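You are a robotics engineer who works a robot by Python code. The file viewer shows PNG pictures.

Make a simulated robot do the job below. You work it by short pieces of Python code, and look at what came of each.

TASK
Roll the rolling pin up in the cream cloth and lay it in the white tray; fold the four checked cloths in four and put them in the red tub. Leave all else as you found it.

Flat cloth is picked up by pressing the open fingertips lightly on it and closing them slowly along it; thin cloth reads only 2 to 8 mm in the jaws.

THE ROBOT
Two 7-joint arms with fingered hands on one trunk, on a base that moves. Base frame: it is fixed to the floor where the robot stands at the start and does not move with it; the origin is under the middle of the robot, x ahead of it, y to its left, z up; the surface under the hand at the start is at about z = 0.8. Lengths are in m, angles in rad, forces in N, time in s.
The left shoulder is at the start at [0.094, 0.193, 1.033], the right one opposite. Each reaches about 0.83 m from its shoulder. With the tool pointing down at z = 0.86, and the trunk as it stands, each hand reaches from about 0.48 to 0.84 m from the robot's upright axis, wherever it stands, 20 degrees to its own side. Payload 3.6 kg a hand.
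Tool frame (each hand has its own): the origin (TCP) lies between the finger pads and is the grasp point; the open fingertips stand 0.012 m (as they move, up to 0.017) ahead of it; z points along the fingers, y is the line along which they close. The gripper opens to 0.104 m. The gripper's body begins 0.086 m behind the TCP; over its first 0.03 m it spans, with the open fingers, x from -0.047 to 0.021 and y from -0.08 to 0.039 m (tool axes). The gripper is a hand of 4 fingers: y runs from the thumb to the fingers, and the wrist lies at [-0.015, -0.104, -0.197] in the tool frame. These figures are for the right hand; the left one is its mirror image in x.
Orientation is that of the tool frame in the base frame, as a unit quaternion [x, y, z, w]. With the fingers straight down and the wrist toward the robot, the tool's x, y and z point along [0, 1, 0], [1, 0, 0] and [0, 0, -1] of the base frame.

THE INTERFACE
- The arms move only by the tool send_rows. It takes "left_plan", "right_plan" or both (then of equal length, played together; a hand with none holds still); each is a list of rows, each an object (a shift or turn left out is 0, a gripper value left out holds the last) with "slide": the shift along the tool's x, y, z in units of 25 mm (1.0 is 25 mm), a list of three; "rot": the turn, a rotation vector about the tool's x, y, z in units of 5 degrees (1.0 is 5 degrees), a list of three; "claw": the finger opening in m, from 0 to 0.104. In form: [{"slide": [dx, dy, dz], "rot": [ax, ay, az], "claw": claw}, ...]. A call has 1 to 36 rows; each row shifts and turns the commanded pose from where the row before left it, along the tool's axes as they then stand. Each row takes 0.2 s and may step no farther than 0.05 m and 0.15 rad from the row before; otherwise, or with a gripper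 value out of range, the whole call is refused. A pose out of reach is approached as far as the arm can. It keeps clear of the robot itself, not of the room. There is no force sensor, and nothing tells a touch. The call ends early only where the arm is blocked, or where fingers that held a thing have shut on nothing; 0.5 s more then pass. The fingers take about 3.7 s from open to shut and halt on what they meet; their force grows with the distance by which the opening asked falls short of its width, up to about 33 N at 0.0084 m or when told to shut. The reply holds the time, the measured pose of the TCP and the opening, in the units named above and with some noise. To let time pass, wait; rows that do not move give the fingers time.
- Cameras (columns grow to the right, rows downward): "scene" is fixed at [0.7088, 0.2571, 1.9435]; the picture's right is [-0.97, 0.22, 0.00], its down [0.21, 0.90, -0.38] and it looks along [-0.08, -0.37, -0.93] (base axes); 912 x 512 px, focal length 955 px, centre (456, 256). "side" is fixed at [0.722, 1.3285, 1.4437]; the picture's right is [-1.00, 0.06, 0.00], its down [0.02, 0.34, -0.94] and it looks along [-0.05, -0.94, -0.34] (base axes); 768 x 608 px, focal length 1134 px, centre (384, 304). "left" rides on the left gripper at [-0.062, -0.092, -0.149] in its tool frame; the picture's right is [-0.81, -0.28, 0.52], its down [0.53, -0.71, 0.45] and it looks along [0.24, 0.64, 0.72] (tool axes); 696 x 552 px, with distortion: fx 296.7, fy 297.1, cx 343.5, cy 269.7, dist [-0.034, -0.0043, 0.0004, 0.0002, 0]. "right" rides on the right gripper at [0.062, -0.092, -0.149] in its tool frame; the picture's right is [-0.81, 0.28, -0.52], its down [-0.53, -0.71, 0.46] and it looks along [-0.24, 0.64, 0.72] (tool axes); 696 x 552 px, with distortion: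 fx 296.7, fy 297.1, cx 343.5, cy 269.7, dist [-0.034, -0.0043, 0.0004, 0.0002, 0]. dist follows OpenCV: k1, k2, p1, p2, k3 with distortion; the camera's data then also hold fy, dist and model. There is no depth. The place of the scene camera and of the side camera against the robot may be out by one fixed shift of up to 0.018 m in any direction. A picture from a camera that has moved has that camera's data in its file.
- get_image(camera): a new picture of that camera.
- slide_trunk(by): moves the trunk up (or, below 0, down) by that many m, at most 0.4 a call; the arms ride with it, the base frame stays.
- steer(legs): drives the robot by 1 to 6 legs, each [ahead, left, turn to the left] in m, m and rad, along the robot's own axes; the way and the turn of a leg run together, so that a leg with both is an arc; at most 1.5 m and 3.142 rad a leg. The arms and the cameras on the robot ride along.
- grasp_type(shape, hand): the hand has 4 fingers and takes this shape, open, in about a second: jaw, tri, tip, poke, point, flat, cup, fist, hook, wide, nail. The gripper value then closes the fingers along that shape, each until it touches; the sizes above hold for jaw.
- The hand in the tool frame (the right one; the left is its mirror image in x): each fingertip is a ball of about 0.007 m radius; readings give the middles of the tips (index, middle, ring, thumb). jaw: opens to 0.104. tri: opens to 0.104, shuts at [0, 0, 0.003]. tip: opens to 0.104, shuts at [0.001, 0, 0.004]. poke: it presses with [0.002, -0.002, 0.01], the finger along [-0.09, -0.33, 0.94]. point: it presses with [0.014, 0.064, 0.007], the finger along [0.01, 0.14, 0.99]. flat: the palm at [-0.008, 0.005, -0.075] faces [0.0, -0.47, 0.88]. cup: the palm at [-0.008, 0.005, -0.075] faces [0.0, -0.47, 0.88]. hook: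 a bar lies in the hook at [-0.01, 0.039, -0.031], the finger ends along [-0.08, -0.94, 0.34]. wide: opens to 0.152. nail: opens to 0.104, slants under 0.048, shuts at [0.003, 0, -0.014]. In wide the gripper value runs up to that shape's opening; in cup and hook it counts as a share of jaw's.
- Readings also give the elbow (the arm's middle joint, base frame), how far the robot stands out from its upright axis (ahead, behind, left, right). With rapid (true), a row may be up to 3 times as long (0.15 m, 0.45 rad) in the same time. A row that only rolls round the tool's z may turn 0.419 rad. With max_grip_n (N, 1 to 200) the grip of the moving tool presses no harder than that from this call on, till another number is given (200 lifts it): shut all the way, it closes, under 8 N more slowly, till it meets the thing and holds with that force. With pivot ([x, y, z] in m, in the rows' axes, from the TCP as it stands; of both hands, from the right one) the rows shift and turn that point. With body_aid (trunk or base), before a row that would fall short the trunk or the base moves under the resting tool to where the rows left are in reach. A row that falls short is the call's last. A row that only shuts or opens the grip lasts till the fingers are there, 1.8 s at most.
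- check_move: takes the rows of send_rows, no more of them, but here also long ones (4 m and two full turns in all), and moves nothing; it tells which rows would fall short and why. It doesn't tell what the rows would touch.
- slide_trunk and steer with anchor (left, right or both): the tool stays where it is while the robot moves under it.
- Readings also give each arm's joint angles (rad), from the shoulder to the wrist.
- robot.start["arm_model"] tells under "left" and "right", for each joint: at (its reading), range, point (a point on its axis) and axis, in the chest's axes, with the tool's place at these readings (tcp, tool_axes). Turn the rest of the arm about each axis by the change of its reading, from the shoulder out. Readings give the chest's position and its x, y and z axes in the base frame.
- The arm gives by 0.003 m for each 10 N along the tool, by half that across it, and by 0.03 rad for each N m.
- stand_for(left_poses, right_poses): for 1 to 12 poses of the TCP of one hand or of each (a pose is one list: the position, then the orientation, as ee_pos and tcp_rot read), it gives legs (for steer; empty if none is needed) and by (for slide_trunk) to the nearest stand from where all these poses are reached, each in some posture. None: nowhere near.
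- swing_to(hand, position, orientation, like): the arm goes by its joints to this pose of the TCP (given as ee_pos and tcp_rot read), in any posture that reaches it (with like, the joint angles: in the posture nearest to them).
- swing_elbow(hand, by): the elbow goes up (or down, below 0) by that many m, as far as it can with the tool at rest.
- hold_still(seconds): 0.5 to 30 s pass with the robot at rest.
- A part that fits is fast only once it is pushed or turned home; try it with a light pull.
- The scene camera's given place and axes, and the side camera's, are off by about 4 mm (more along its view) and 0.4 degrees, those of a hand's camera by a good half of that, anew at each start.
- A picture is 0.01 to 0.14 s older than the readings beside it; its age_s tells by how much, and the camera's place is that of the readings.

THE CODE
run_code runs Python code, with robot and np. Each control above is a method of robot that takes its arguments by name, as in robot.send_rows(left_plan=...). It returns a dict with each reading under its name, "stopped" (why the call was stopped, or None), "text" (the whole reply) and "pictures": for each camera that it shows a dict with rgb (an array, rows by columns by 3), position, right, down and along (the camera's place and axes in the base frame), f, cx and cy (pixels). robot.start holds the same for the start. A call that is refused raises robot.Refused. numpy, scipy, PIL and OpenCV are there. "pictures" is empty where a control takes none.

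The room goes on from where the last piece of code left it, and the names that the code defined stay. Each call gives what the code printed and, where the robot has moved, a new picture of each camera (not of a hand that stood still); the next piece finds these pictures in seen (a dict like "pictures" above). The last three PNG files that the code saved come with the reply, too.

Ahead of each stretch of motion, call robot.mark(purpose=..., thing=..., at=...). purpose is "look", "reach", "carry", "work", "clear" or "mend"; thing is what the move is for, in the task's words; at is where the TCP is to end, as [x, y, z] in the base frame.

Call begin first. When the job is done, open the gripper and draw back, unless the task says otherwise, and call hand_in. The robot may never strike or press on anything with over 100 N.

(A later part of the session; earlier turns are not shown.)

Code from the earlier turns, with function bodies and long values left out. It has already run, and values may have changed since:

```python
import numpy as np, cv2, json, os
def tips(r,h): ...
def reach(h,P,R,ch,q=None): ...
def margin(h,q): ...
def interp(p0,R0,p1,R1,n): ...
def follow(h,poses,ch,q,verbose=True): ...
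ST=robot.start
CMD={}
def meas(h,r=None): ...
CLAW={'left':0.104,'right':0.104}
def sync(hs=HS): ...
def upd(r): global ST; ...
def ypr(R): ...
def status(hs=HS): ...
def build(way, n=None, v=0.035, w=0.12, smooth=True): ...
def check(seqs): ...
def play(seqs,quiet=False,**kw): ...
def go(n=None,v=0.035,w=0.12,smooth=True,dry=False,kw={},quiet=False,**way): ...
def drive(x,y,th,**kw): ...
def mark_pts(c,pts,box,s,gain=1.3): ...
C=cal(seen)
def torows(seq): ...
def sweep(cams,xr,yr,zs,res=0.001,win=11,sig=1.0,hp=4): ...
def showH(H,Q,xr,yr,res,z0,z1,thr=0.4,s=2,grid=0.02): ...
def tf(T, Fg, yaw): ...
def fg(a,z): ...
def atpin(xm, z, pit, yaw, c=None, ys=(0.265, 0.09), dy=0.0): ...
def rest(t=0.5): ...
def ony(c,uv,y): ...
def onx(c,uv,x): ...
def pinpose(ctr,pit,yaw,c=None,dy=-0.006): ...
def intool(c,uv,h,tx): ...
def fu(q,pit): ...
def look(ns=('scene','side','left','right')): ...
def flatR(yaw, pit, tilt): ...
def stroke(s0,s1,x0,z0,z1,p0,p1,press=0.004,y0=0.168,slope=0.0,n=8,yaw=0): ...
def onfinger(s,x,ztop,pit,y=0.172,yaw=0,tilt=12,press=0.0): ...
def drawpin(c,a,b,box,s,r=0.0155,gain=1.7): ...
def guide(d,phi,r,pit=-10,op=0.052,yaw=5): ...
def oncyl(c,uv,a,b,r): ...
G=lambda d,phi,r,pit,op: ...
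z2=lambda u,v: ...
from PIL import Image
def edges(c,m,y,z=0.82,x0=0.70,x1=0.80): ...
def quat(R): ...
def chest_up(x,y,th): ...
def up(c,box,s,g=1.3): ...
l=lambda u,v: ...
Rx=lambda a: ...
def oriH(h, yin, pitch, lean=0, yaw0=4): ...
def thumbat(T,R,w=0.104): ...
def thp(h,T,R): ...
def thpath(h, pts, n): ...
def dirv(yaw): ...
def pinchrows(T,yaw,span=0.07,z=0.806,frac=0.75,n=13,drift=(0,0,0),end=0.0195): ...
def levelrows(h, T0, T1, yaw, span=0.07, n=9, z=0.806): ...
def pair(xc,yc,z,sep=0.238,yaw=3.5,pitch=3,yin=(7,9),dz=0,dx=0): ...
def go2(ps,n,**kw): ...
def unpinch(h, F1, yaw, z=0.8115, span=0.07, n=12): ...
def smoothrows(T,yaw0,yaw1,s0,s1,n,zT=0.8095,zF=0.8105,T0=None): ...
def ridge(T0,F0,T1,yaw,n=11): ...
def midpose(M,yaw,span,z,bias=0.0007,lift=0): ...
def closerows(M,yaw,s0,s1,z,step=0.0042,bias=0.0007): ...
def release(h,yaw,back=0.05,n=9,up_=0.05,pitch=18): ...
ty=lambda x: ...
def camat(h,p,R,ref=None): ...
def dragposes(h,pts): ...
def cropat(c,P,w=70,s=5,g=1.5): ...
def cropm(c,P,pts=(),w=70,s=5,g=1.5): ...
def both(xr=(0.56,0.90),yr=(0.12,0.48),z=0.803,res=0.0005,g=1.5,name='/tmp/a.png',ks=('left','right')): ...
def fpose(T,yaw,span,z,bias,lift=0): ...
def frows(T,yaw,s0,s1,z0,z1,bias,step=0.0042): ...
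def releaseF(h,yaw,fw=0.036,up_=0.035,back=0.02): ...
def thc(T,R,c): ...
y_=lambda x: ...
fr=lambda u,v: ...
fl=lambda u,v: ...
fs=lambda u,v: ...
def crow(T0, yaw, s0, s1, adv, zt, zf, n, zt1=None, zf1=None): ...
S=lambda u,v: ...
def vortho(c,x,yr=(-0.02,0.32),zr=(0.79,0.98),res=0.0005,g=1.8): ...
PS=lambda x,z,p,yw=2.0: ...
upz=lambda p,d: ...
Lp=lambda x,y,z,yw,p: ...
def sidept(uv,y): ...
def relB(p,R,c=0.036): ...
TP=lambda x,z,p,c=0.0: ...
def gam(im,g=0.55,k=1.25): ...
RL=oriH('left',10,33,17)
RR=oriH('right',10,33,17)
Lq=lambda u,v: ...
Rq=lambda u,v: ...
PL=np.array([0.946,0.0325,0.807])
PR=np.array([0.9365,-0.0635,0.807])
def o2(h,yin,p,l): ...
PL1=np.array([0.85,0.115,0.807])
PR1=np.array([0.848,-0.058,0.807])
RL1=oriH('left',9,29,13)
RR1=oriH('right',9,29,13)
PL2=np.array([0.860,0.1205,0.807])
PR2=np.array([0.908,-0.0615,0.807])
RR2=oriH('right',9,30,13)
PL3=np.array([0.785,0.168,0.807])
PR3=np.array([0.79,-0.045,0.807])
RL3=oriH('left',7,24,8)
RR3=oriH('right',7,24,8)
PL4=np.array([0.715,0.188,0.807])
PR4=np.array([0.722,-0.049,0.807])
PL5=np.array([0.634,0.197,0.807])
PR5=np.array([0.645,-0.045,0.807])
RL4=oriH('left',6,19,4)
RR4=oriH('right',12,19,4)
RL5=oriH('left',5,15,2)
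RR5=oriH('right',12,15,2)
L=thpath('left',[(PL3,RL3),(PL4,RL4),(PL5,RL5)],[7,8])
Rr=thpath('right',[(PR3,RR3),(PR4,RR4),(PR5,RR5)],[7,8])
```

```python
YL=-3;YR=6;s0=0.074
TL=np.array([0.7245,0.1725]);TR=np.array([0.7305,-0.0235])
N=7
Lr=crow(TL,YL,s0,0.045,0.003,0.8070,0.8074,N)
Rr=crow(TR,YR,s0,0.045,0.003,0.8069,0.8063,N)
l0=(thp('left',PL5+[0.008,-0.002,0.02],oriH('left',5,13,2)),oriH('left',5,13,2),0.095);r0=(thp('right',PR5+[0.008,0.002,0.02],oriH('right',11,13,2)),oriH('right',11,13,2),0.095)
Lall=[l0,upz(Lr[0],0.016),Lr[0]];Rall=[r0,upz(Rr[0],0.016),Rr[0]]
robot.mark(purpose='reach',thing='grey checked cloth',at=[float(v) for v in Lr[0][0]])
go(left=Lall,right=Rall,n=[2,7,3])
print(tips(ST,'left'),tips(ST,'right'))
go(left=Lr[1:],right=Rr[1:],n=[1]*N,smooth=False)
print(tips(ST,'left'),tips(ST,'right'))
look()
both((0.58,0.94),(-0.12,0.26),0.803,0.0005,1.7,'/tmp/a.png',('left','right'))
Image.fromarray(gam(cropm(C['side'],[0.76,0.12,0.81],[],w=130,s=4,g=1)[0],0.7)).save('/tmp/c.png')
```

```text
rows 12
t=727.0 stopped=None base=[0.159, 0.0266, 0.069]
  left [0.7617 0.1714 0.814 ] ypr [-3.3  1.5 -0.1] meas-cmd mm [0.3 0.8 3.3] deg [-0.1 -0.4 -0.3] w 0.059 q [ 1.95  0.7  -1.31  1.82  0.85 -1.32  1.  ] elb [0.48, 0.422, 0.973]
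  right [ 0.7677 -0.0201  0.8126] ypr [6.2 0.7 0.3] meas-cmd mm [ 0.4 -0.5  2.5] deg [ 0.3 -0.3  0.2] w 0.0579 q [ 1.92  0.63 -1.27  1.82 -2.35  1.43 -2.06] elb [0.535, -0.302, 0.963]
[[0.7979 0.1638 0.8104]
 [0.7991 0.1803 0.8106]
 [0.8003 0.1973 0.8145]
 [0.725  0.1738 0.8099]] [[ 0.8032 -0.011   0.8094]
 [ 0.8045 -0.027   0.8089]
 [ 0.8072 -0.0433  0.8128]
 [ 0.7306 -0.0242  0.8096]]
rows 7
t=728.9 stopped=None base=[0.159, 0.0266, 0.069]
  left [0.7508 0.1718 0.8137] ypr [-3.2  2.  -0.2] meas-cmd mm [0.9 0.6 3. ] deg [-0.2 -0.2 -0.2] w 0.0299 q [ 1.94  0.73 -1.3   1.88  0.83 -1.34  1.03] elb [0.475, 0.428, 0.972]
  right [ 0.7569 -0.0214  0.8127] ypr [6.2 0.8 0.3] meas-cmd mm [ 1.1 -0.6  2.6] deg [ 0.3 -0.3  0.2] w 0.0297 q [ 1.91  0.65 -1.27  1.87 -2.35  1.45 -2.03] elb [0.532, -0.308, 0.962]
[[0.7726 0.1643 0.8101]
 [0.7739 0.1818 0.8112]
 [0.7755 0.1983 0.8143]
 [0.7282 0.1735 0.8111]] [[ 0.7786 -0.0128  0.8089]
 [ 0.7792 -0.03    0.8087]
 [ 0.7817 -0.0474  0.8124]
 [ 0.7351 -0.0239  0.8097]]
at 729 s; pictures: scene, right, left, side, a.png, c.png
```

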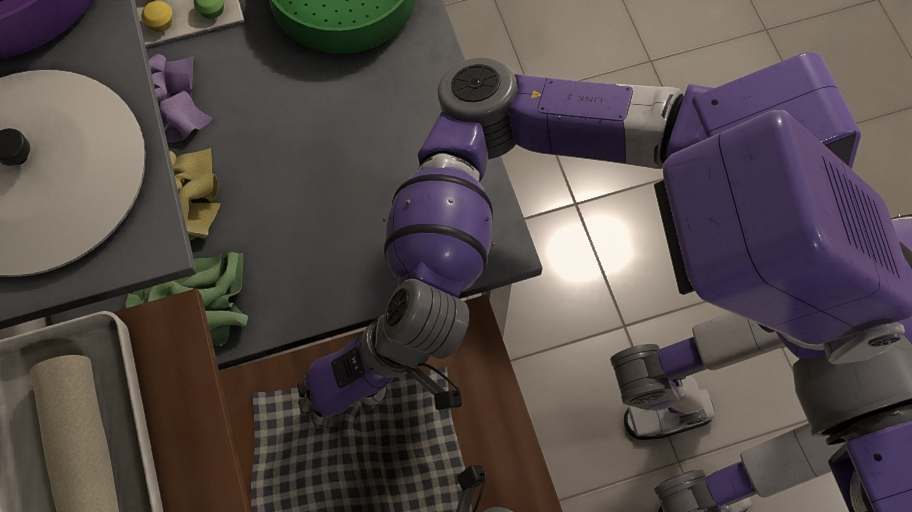

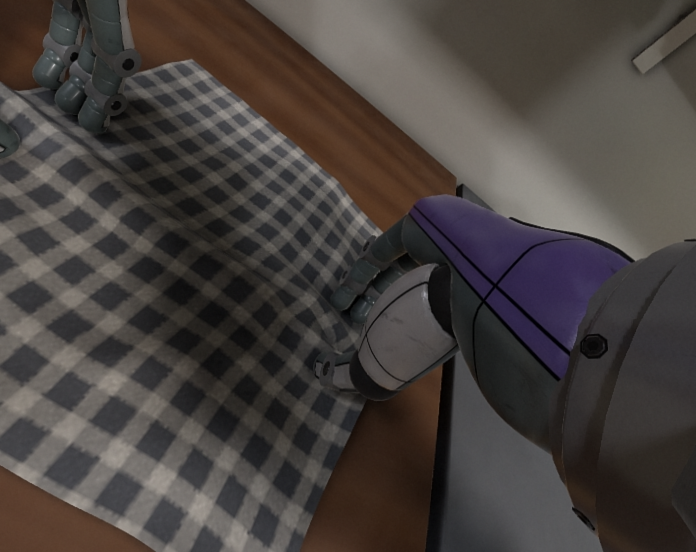

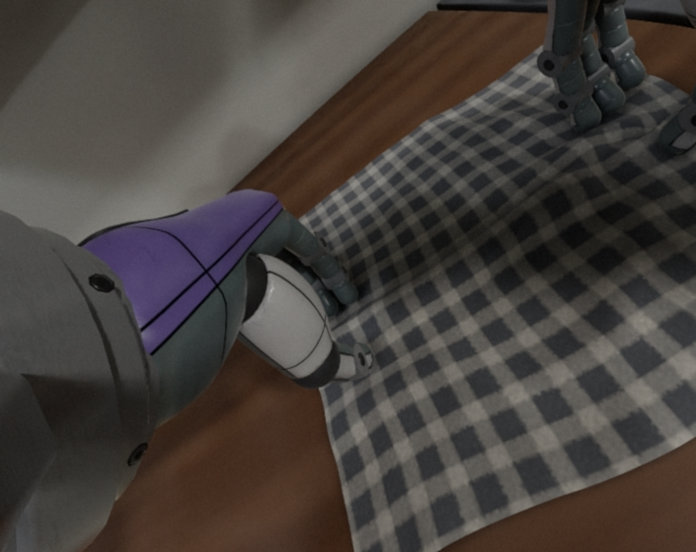

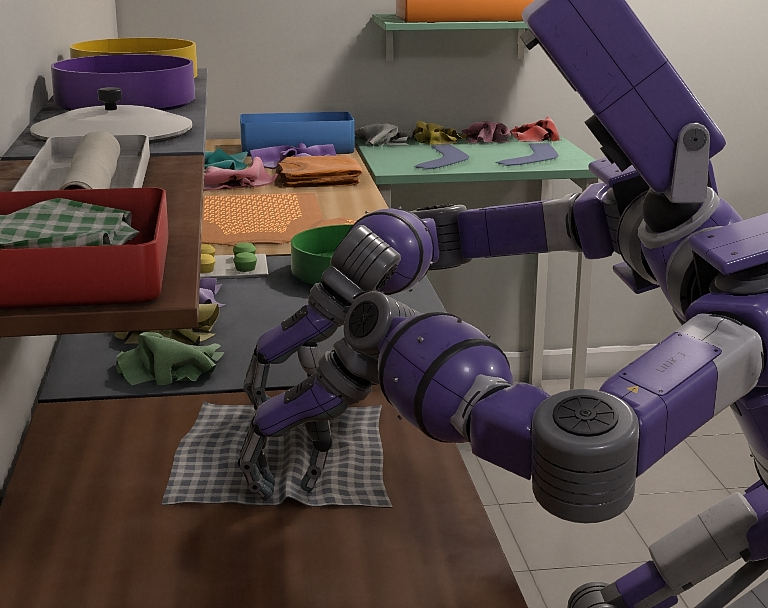

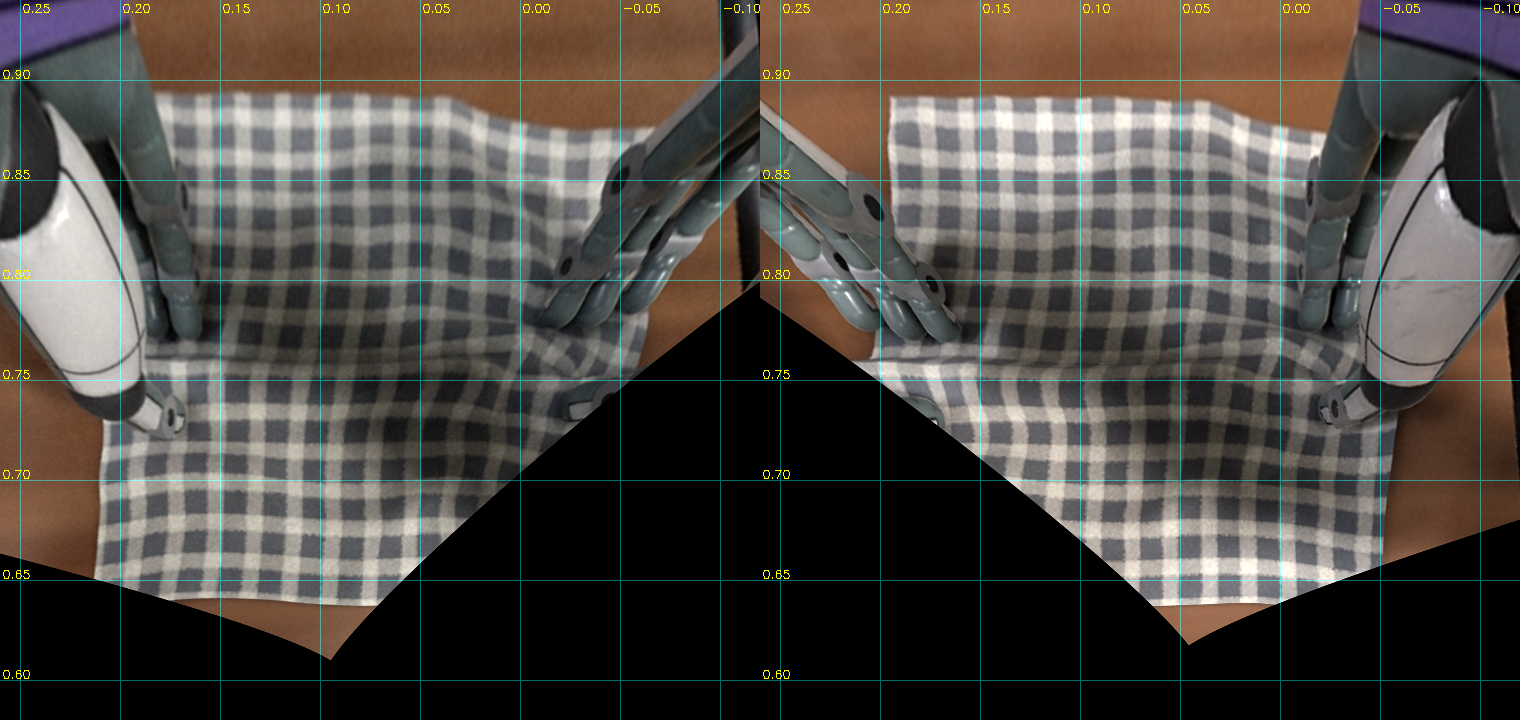

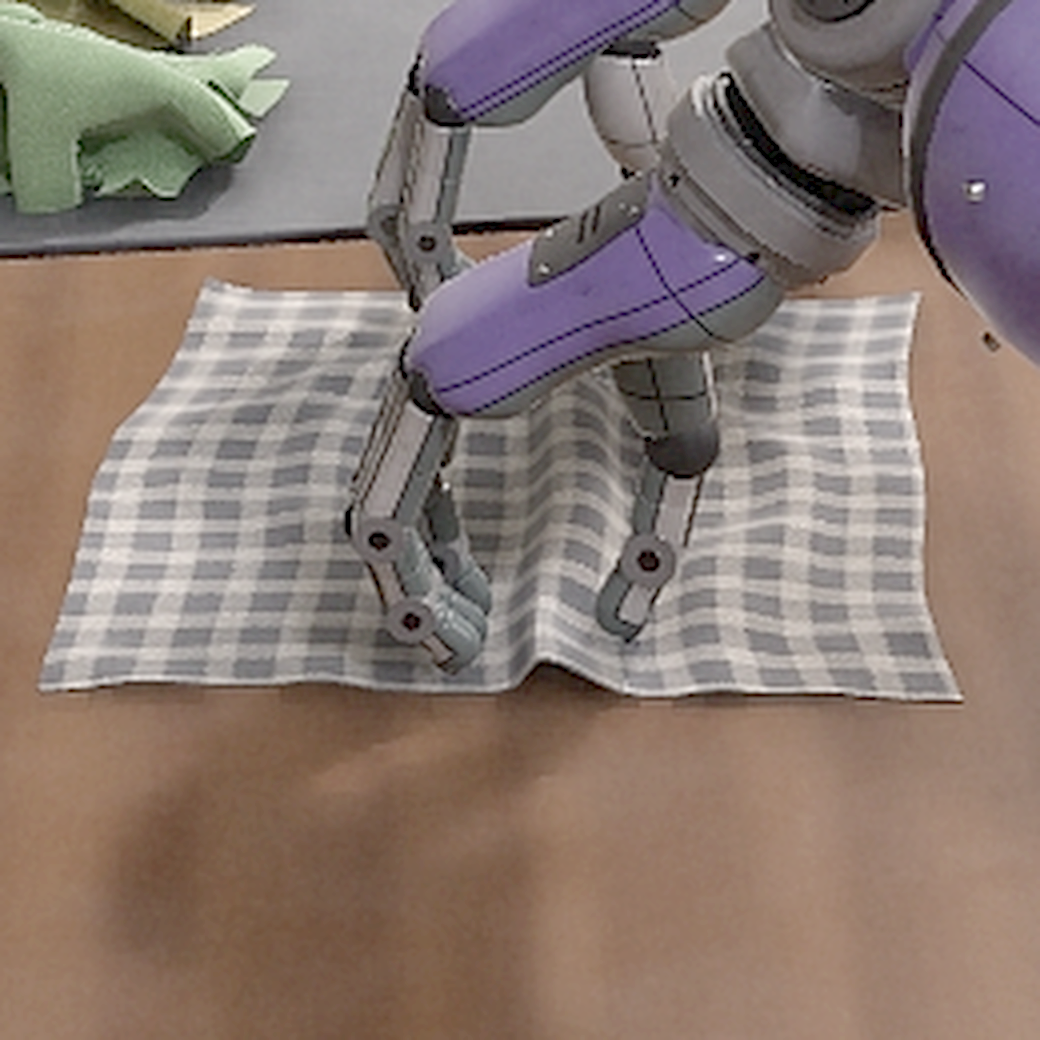

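```python
f=dirv(YL);TL2=TL+f[:2]*0.003
T3=lambda z:np.r_[TL2,z];F3=lambda s,z:np.r_[TL2+f[:2]*s,z]
Lre=[tf(T3(0.8078),F3(0.047,0.8135),YL),tf(T3(0.8080),F3(0.069,0.8135),YL),tf(T3(0.8084),F3(0.069,0.8060),YL)]
Lc=crow(TL2,YL,0.069,0.043,0.002,0.8084,0.8060,6,0.8090,0.8062)[1:]
robot.mark(purpose='mend',thing='grey checked cloth',at=[float(v) for v in Lc[-1][0]])
go(left=Lre+Lc,n=[2,4,2]+[1]*6,smooth=False)
print(tips(ST,'left'),tips(ST,'right'))
look()
both((0.58,0.94),(-0.12,0.26),0.803,0.0005,1.7,'/tmp/a.png',('left','right'))
Image.fromarray(gam(cropm(C['side'],[0.76,0.12,0.81],[],w=130,s=4,g=1)[0],0.7)).save('/tmp/c.png')
```

```text
rows 14
t=732.3 stopped=None base=[0.159, 0.0266, 0.069]
  left [0.7515 0.172  0.8115] ypr [-3.  -1.8 -0. ] meas-cmd mm [0.4 0.9 0.4] deg [-0.1 -0.6  0. ] w 0.0213 q [ 1.96  0.7  -1.31  1.82  0.9  -1.36  0.99] elb [0.481, 0.421, 0.976]
[[0.7605 0.1672 0.8097]
 [0.7637 0.1823 0.81  ]
 [0.7692 0.1995 0.8115]
 [0.7524 0.1693 0.8155]] [[ 0.7783 -0.0129  0.8087]
 [ 0.7792 -0.0304  0.8095]
 [ 0.7815 -0.0475  0.8122]
 [ 0.7341 -0.0229  0.8093]]
at 733 s; pictures: scene, left, side, a.png, c.png
```

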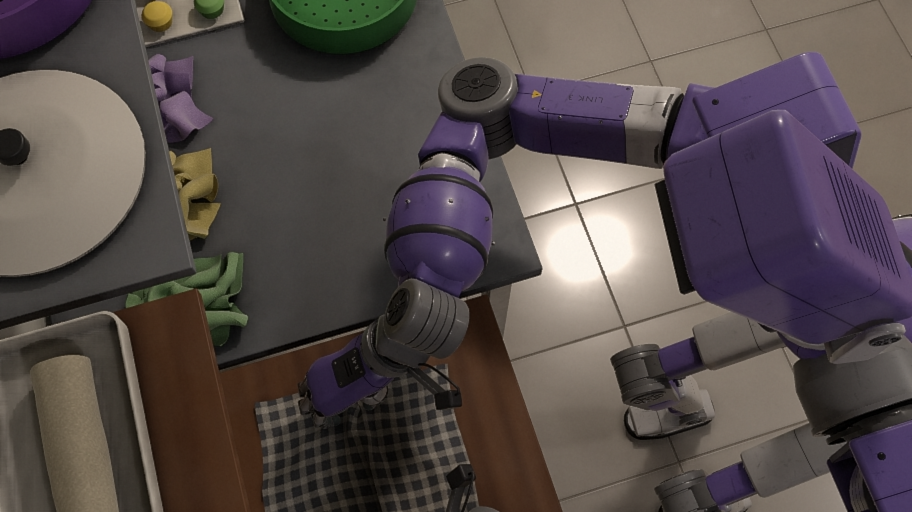

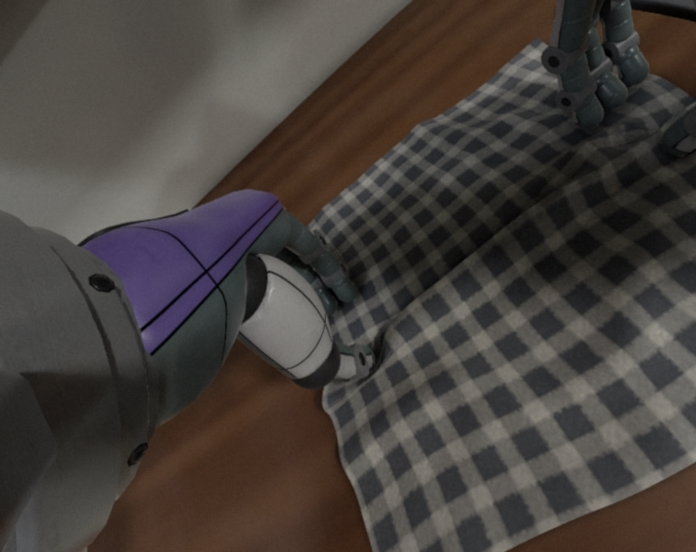

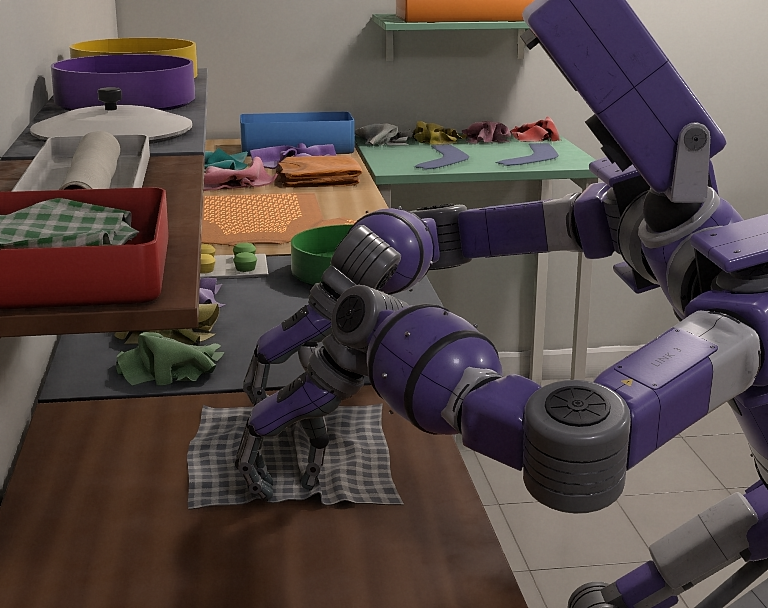

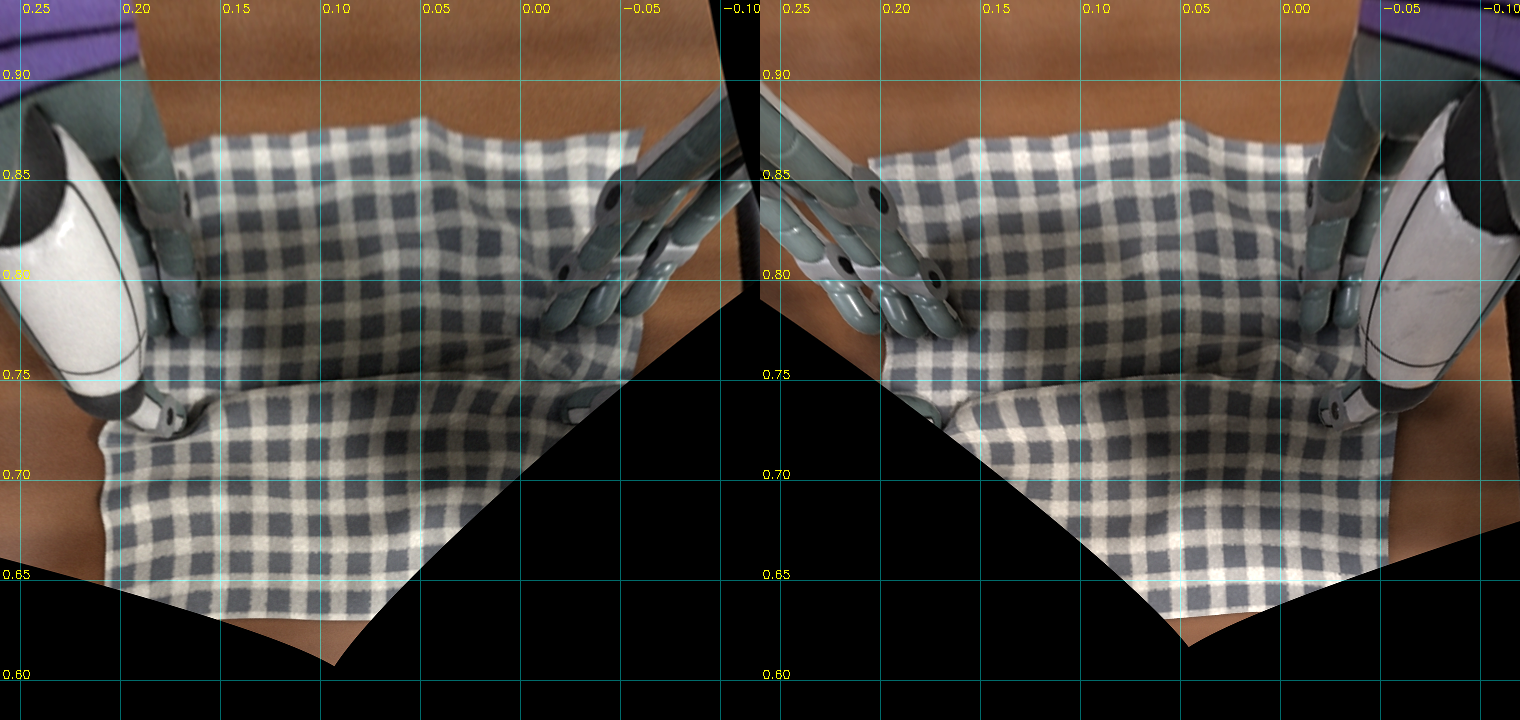

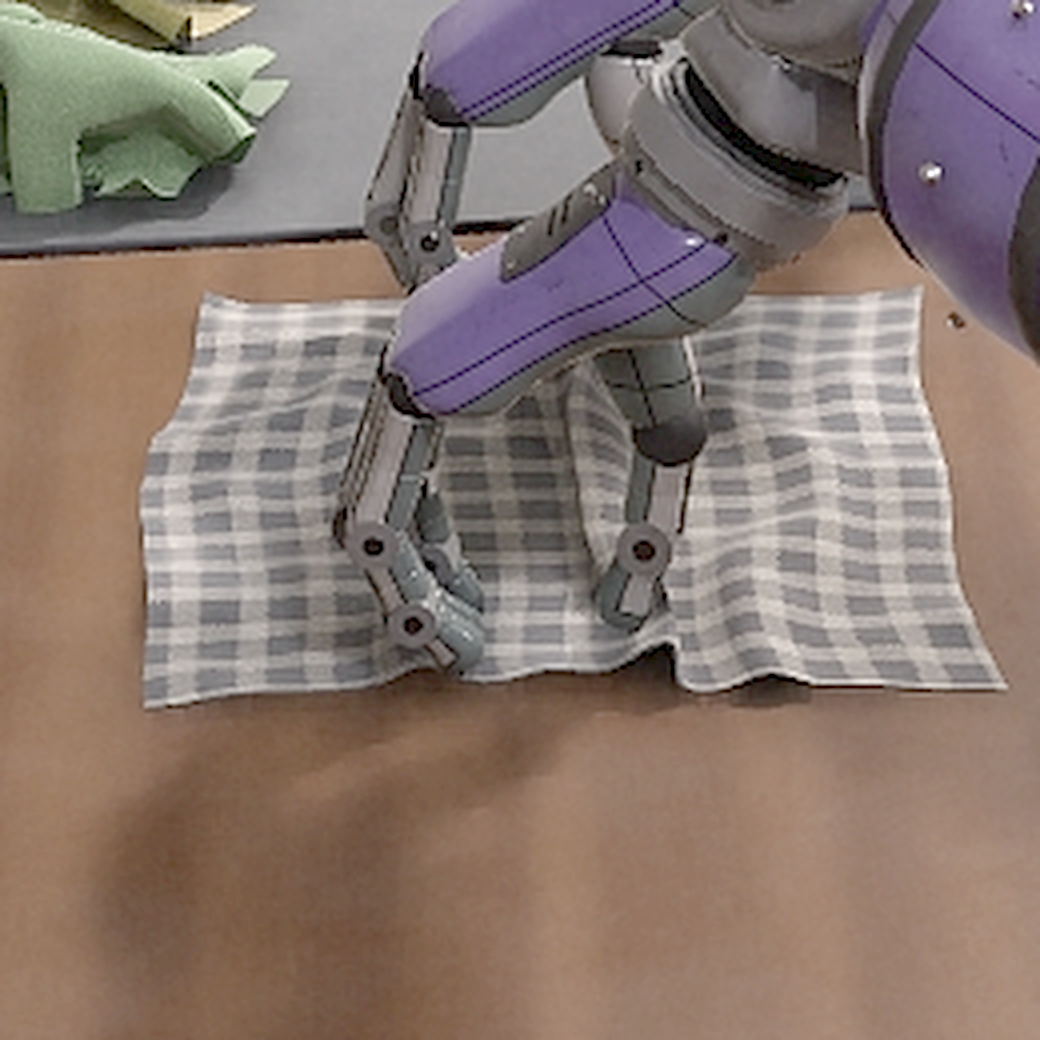

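```python
p,R=CMD['left'];c=CLAW['left']
a=(p+[0,0,0.022],R,c);b=tf([0.722,0.1725,0.832],np.array([0.722,0.1725,0.831])+dirv(YL)*0.072,YL)
robot.mark(purpose='mend',thing='grey checked cloth',at=[float(v) for v in b[0]])
go(left=[a,b],n=[2,5])
print(tips(ST,'left'),tips(ST,'right'))
look()
both((0.58,0.94),(-0.12,0.26),0.803,0.0005,1.7,'/tmp/a.png',('left','right'))
im,o=cropm(C['side'],[0.76,0.12,0.81],[],w=130,s=4,g=1);Image.fromarray(gam(im,0.7)).save('/tmp/c.png')
```

```text
rows 7
t=735.1 stopped=None base=[0.159, 0.0266, 0.069]
  left [0.7588 0.1716 0.8352] ypr [-3.   0.1 -0.2] meas-cmd mm [0.8 1.  0.2] deg [-0.2 -0.1  0. ] w 0.0543 q [ 1.99  0.7  -1.28  1.82  0.91 -1.38  0.98] elb [0.483, 0.421, 0.984]
[[0.7928 0.164  0.8319]
 [0.7943 0.1803 0.8309]
 [0.7965 0.198  0.8357]
 [0.7225 0.1728 0.832 ]] [[ 0.7781 -0.0129  0.8087]
 [ 0.7797 -0.0298  0.8098]
 [ 0.7813 -0.0475  0.8122]
 [ 0.7339 -0.0229  0.8093]]
at 735 s; pictures: scene, left, side, a.png, c.png
```

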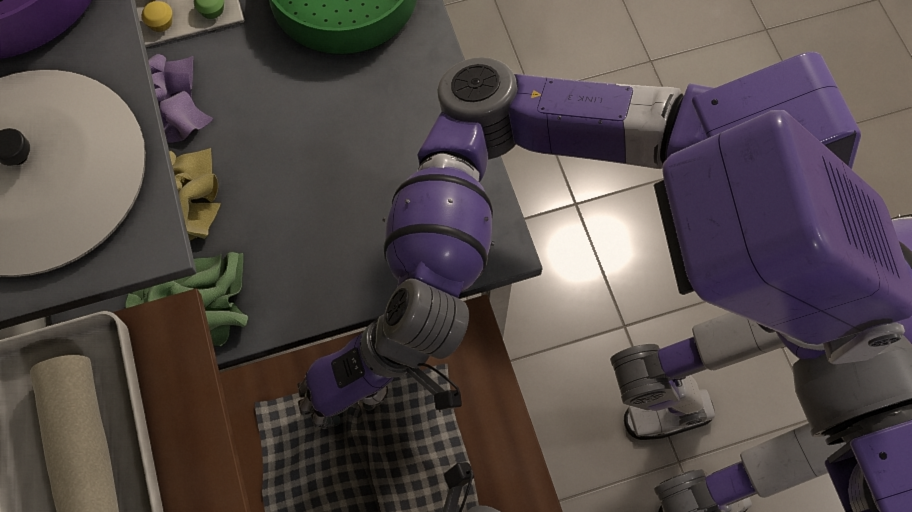

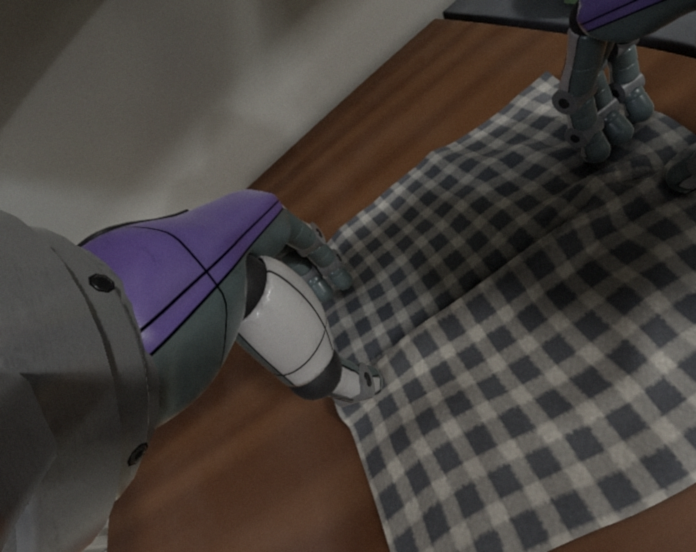

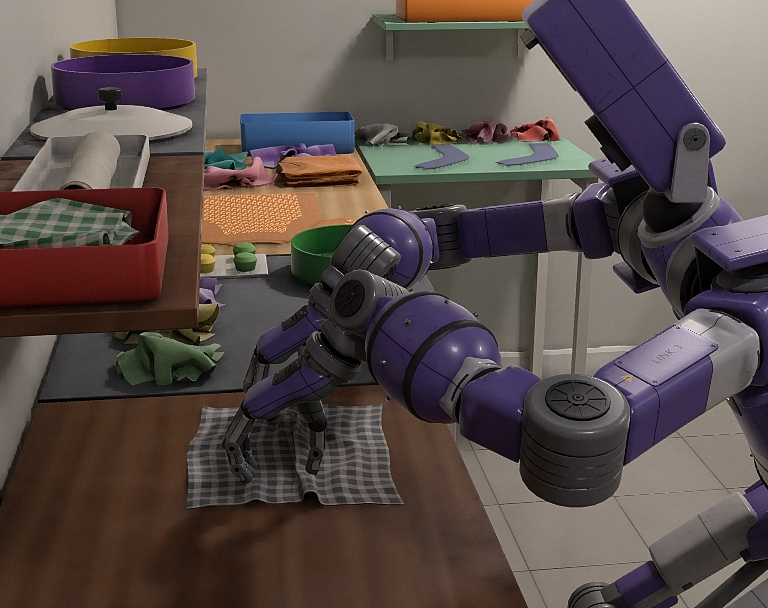

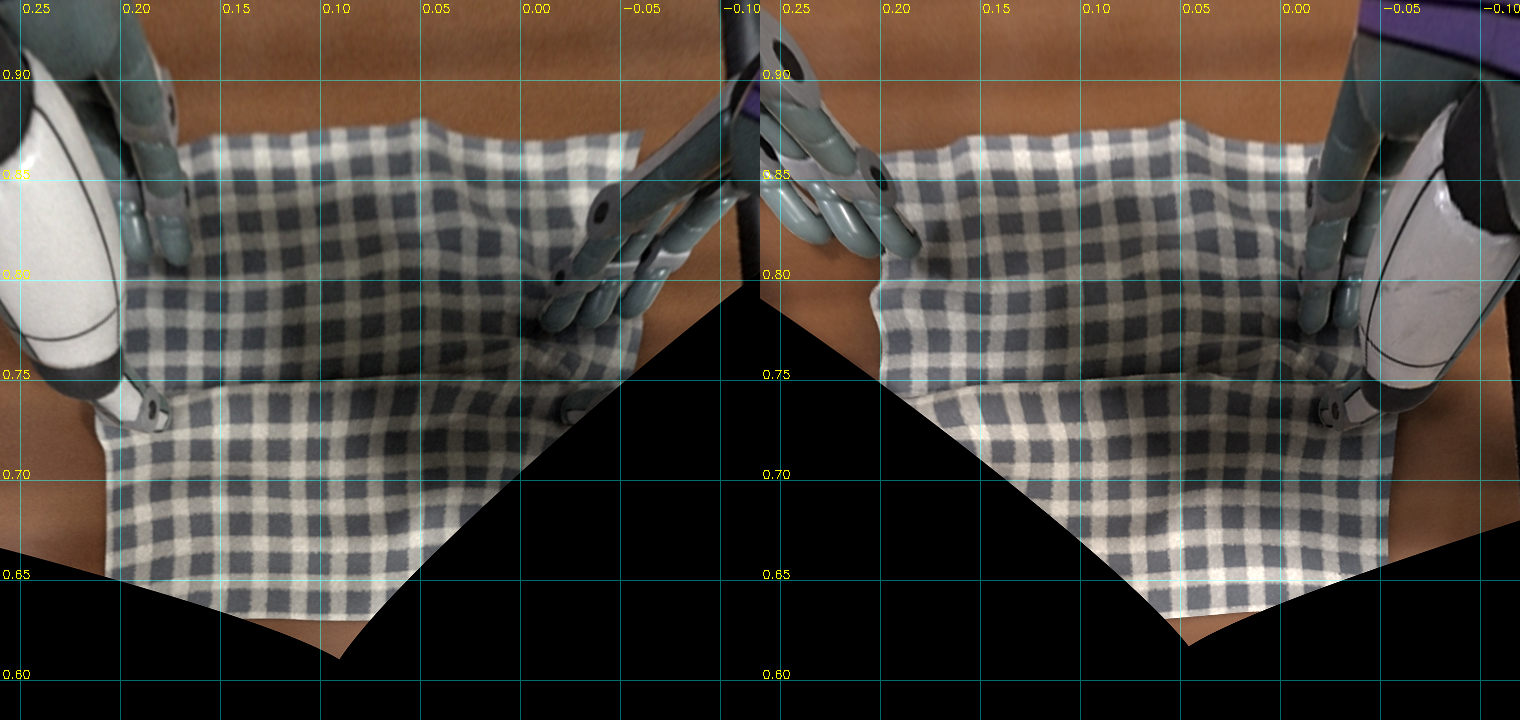

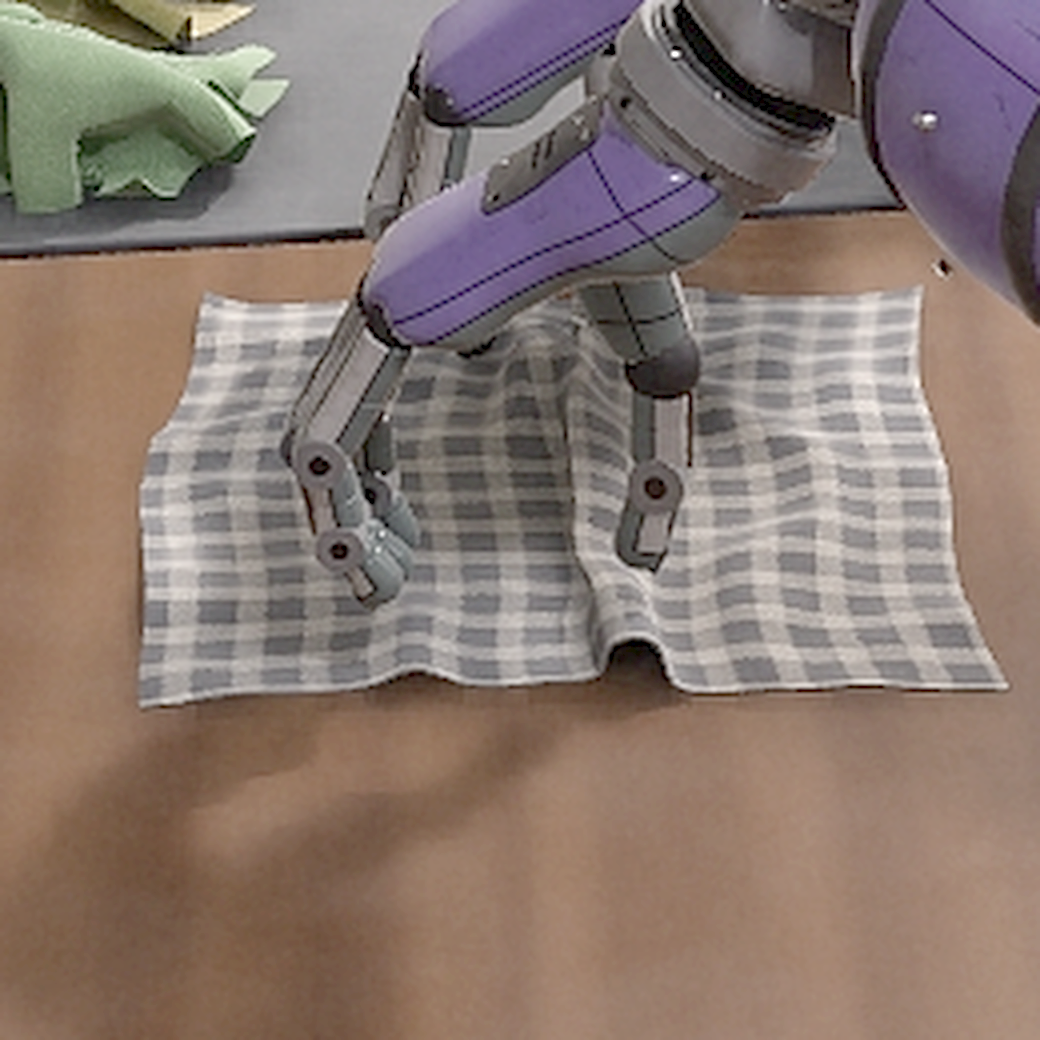

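```python
N=10
Lr=crow([0.7125,0.1725],YL,0.061,0.0195,0.010,0.8098,0.8082,N,0.8110,0.8088)
TR2=TR+dirv(YR)[:2]*0.003
Rr=crow(TR2,YR,0.045,0.0195,0.006,0.8069,0.8063,6,0.8090,0.8080)
Lall=[upz(Lr[0],0.02)]+Lr;Rall=[Rr[0]]*(2+N-6)+Rr[1:]
robot.mark(purpose='reach',thing='grey checked cloth',at=[float(v) for v in Lall[-1][0]])
go(left=Lall,right=Rall,n=[2,3]+[1]*N,smooth=False)
print(tips(ST,'left'),tips(ST,'right'))
look()
both((0.58,0.94),(-0.12,0.26),0.803,0.0005,1.7,'/tmp/a.png',('left','right'))
im,o=cropm(C['side'],[0.76,0.12,0.81],[],w=130,s=4,g=1);Image.fromarray(gam(im,0.7)).save('/tmp/c.png')
ims=[cropm(C['left'],tips(ST,'left')[3],[],w=110,s=3,g=1.9)[0],cropm(C['right'],tips(ST,'right')[3],[],w=110,s=3,g=1.9)[0]]
Image.fromarray(np.hstack(ims)).save('/tmp/b.png')
```

```text
rows 15
t=738.6 stopped=None base=[0.159, 0.0266, 0.069]
  left [0.7328 0.1723 0.813 ] ypr [-3.2 -3.2 -0. ] meas-cmd mm [ 0.4  0.8 -0.4] deg [-0.  -0.4 -0.2] w 0.0077 q [ 1.96  0.73 -1.32  1.88  0.93 -1.4   1.02] elb [0.476, 0.428, 0.979]
  right [ 0.7498 -0.0218  0.8123] ypr [ 6.2  0.1 -0.1] meas-cmd mm [ 0.6 -0.3  0.3] deg [-0.1 -0.2  0.2] w 0.0068 q [ 1.91  0.65 -1.27  1.9  -2.34  1.47 -2.02] elb [0.531, -0.309, 0.962]
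[[0.7425 0.1663 0.809 ]
 [0.741  0.1825 0.8116]
 [0.7418 0.1998 0.8112]
 [0.7375 0.1721 0.8151]] [[ 0.759  -0.0086  0.8092]
 [ 0.7612 -0.0315  0.8097]
 [ 0.7609 -0.0499  0.8127]
 [ 0.7509 -0.0209  0.8134]]
at 740 s; pictures: scene, right, left, side, a.png, c.png, b.png
```

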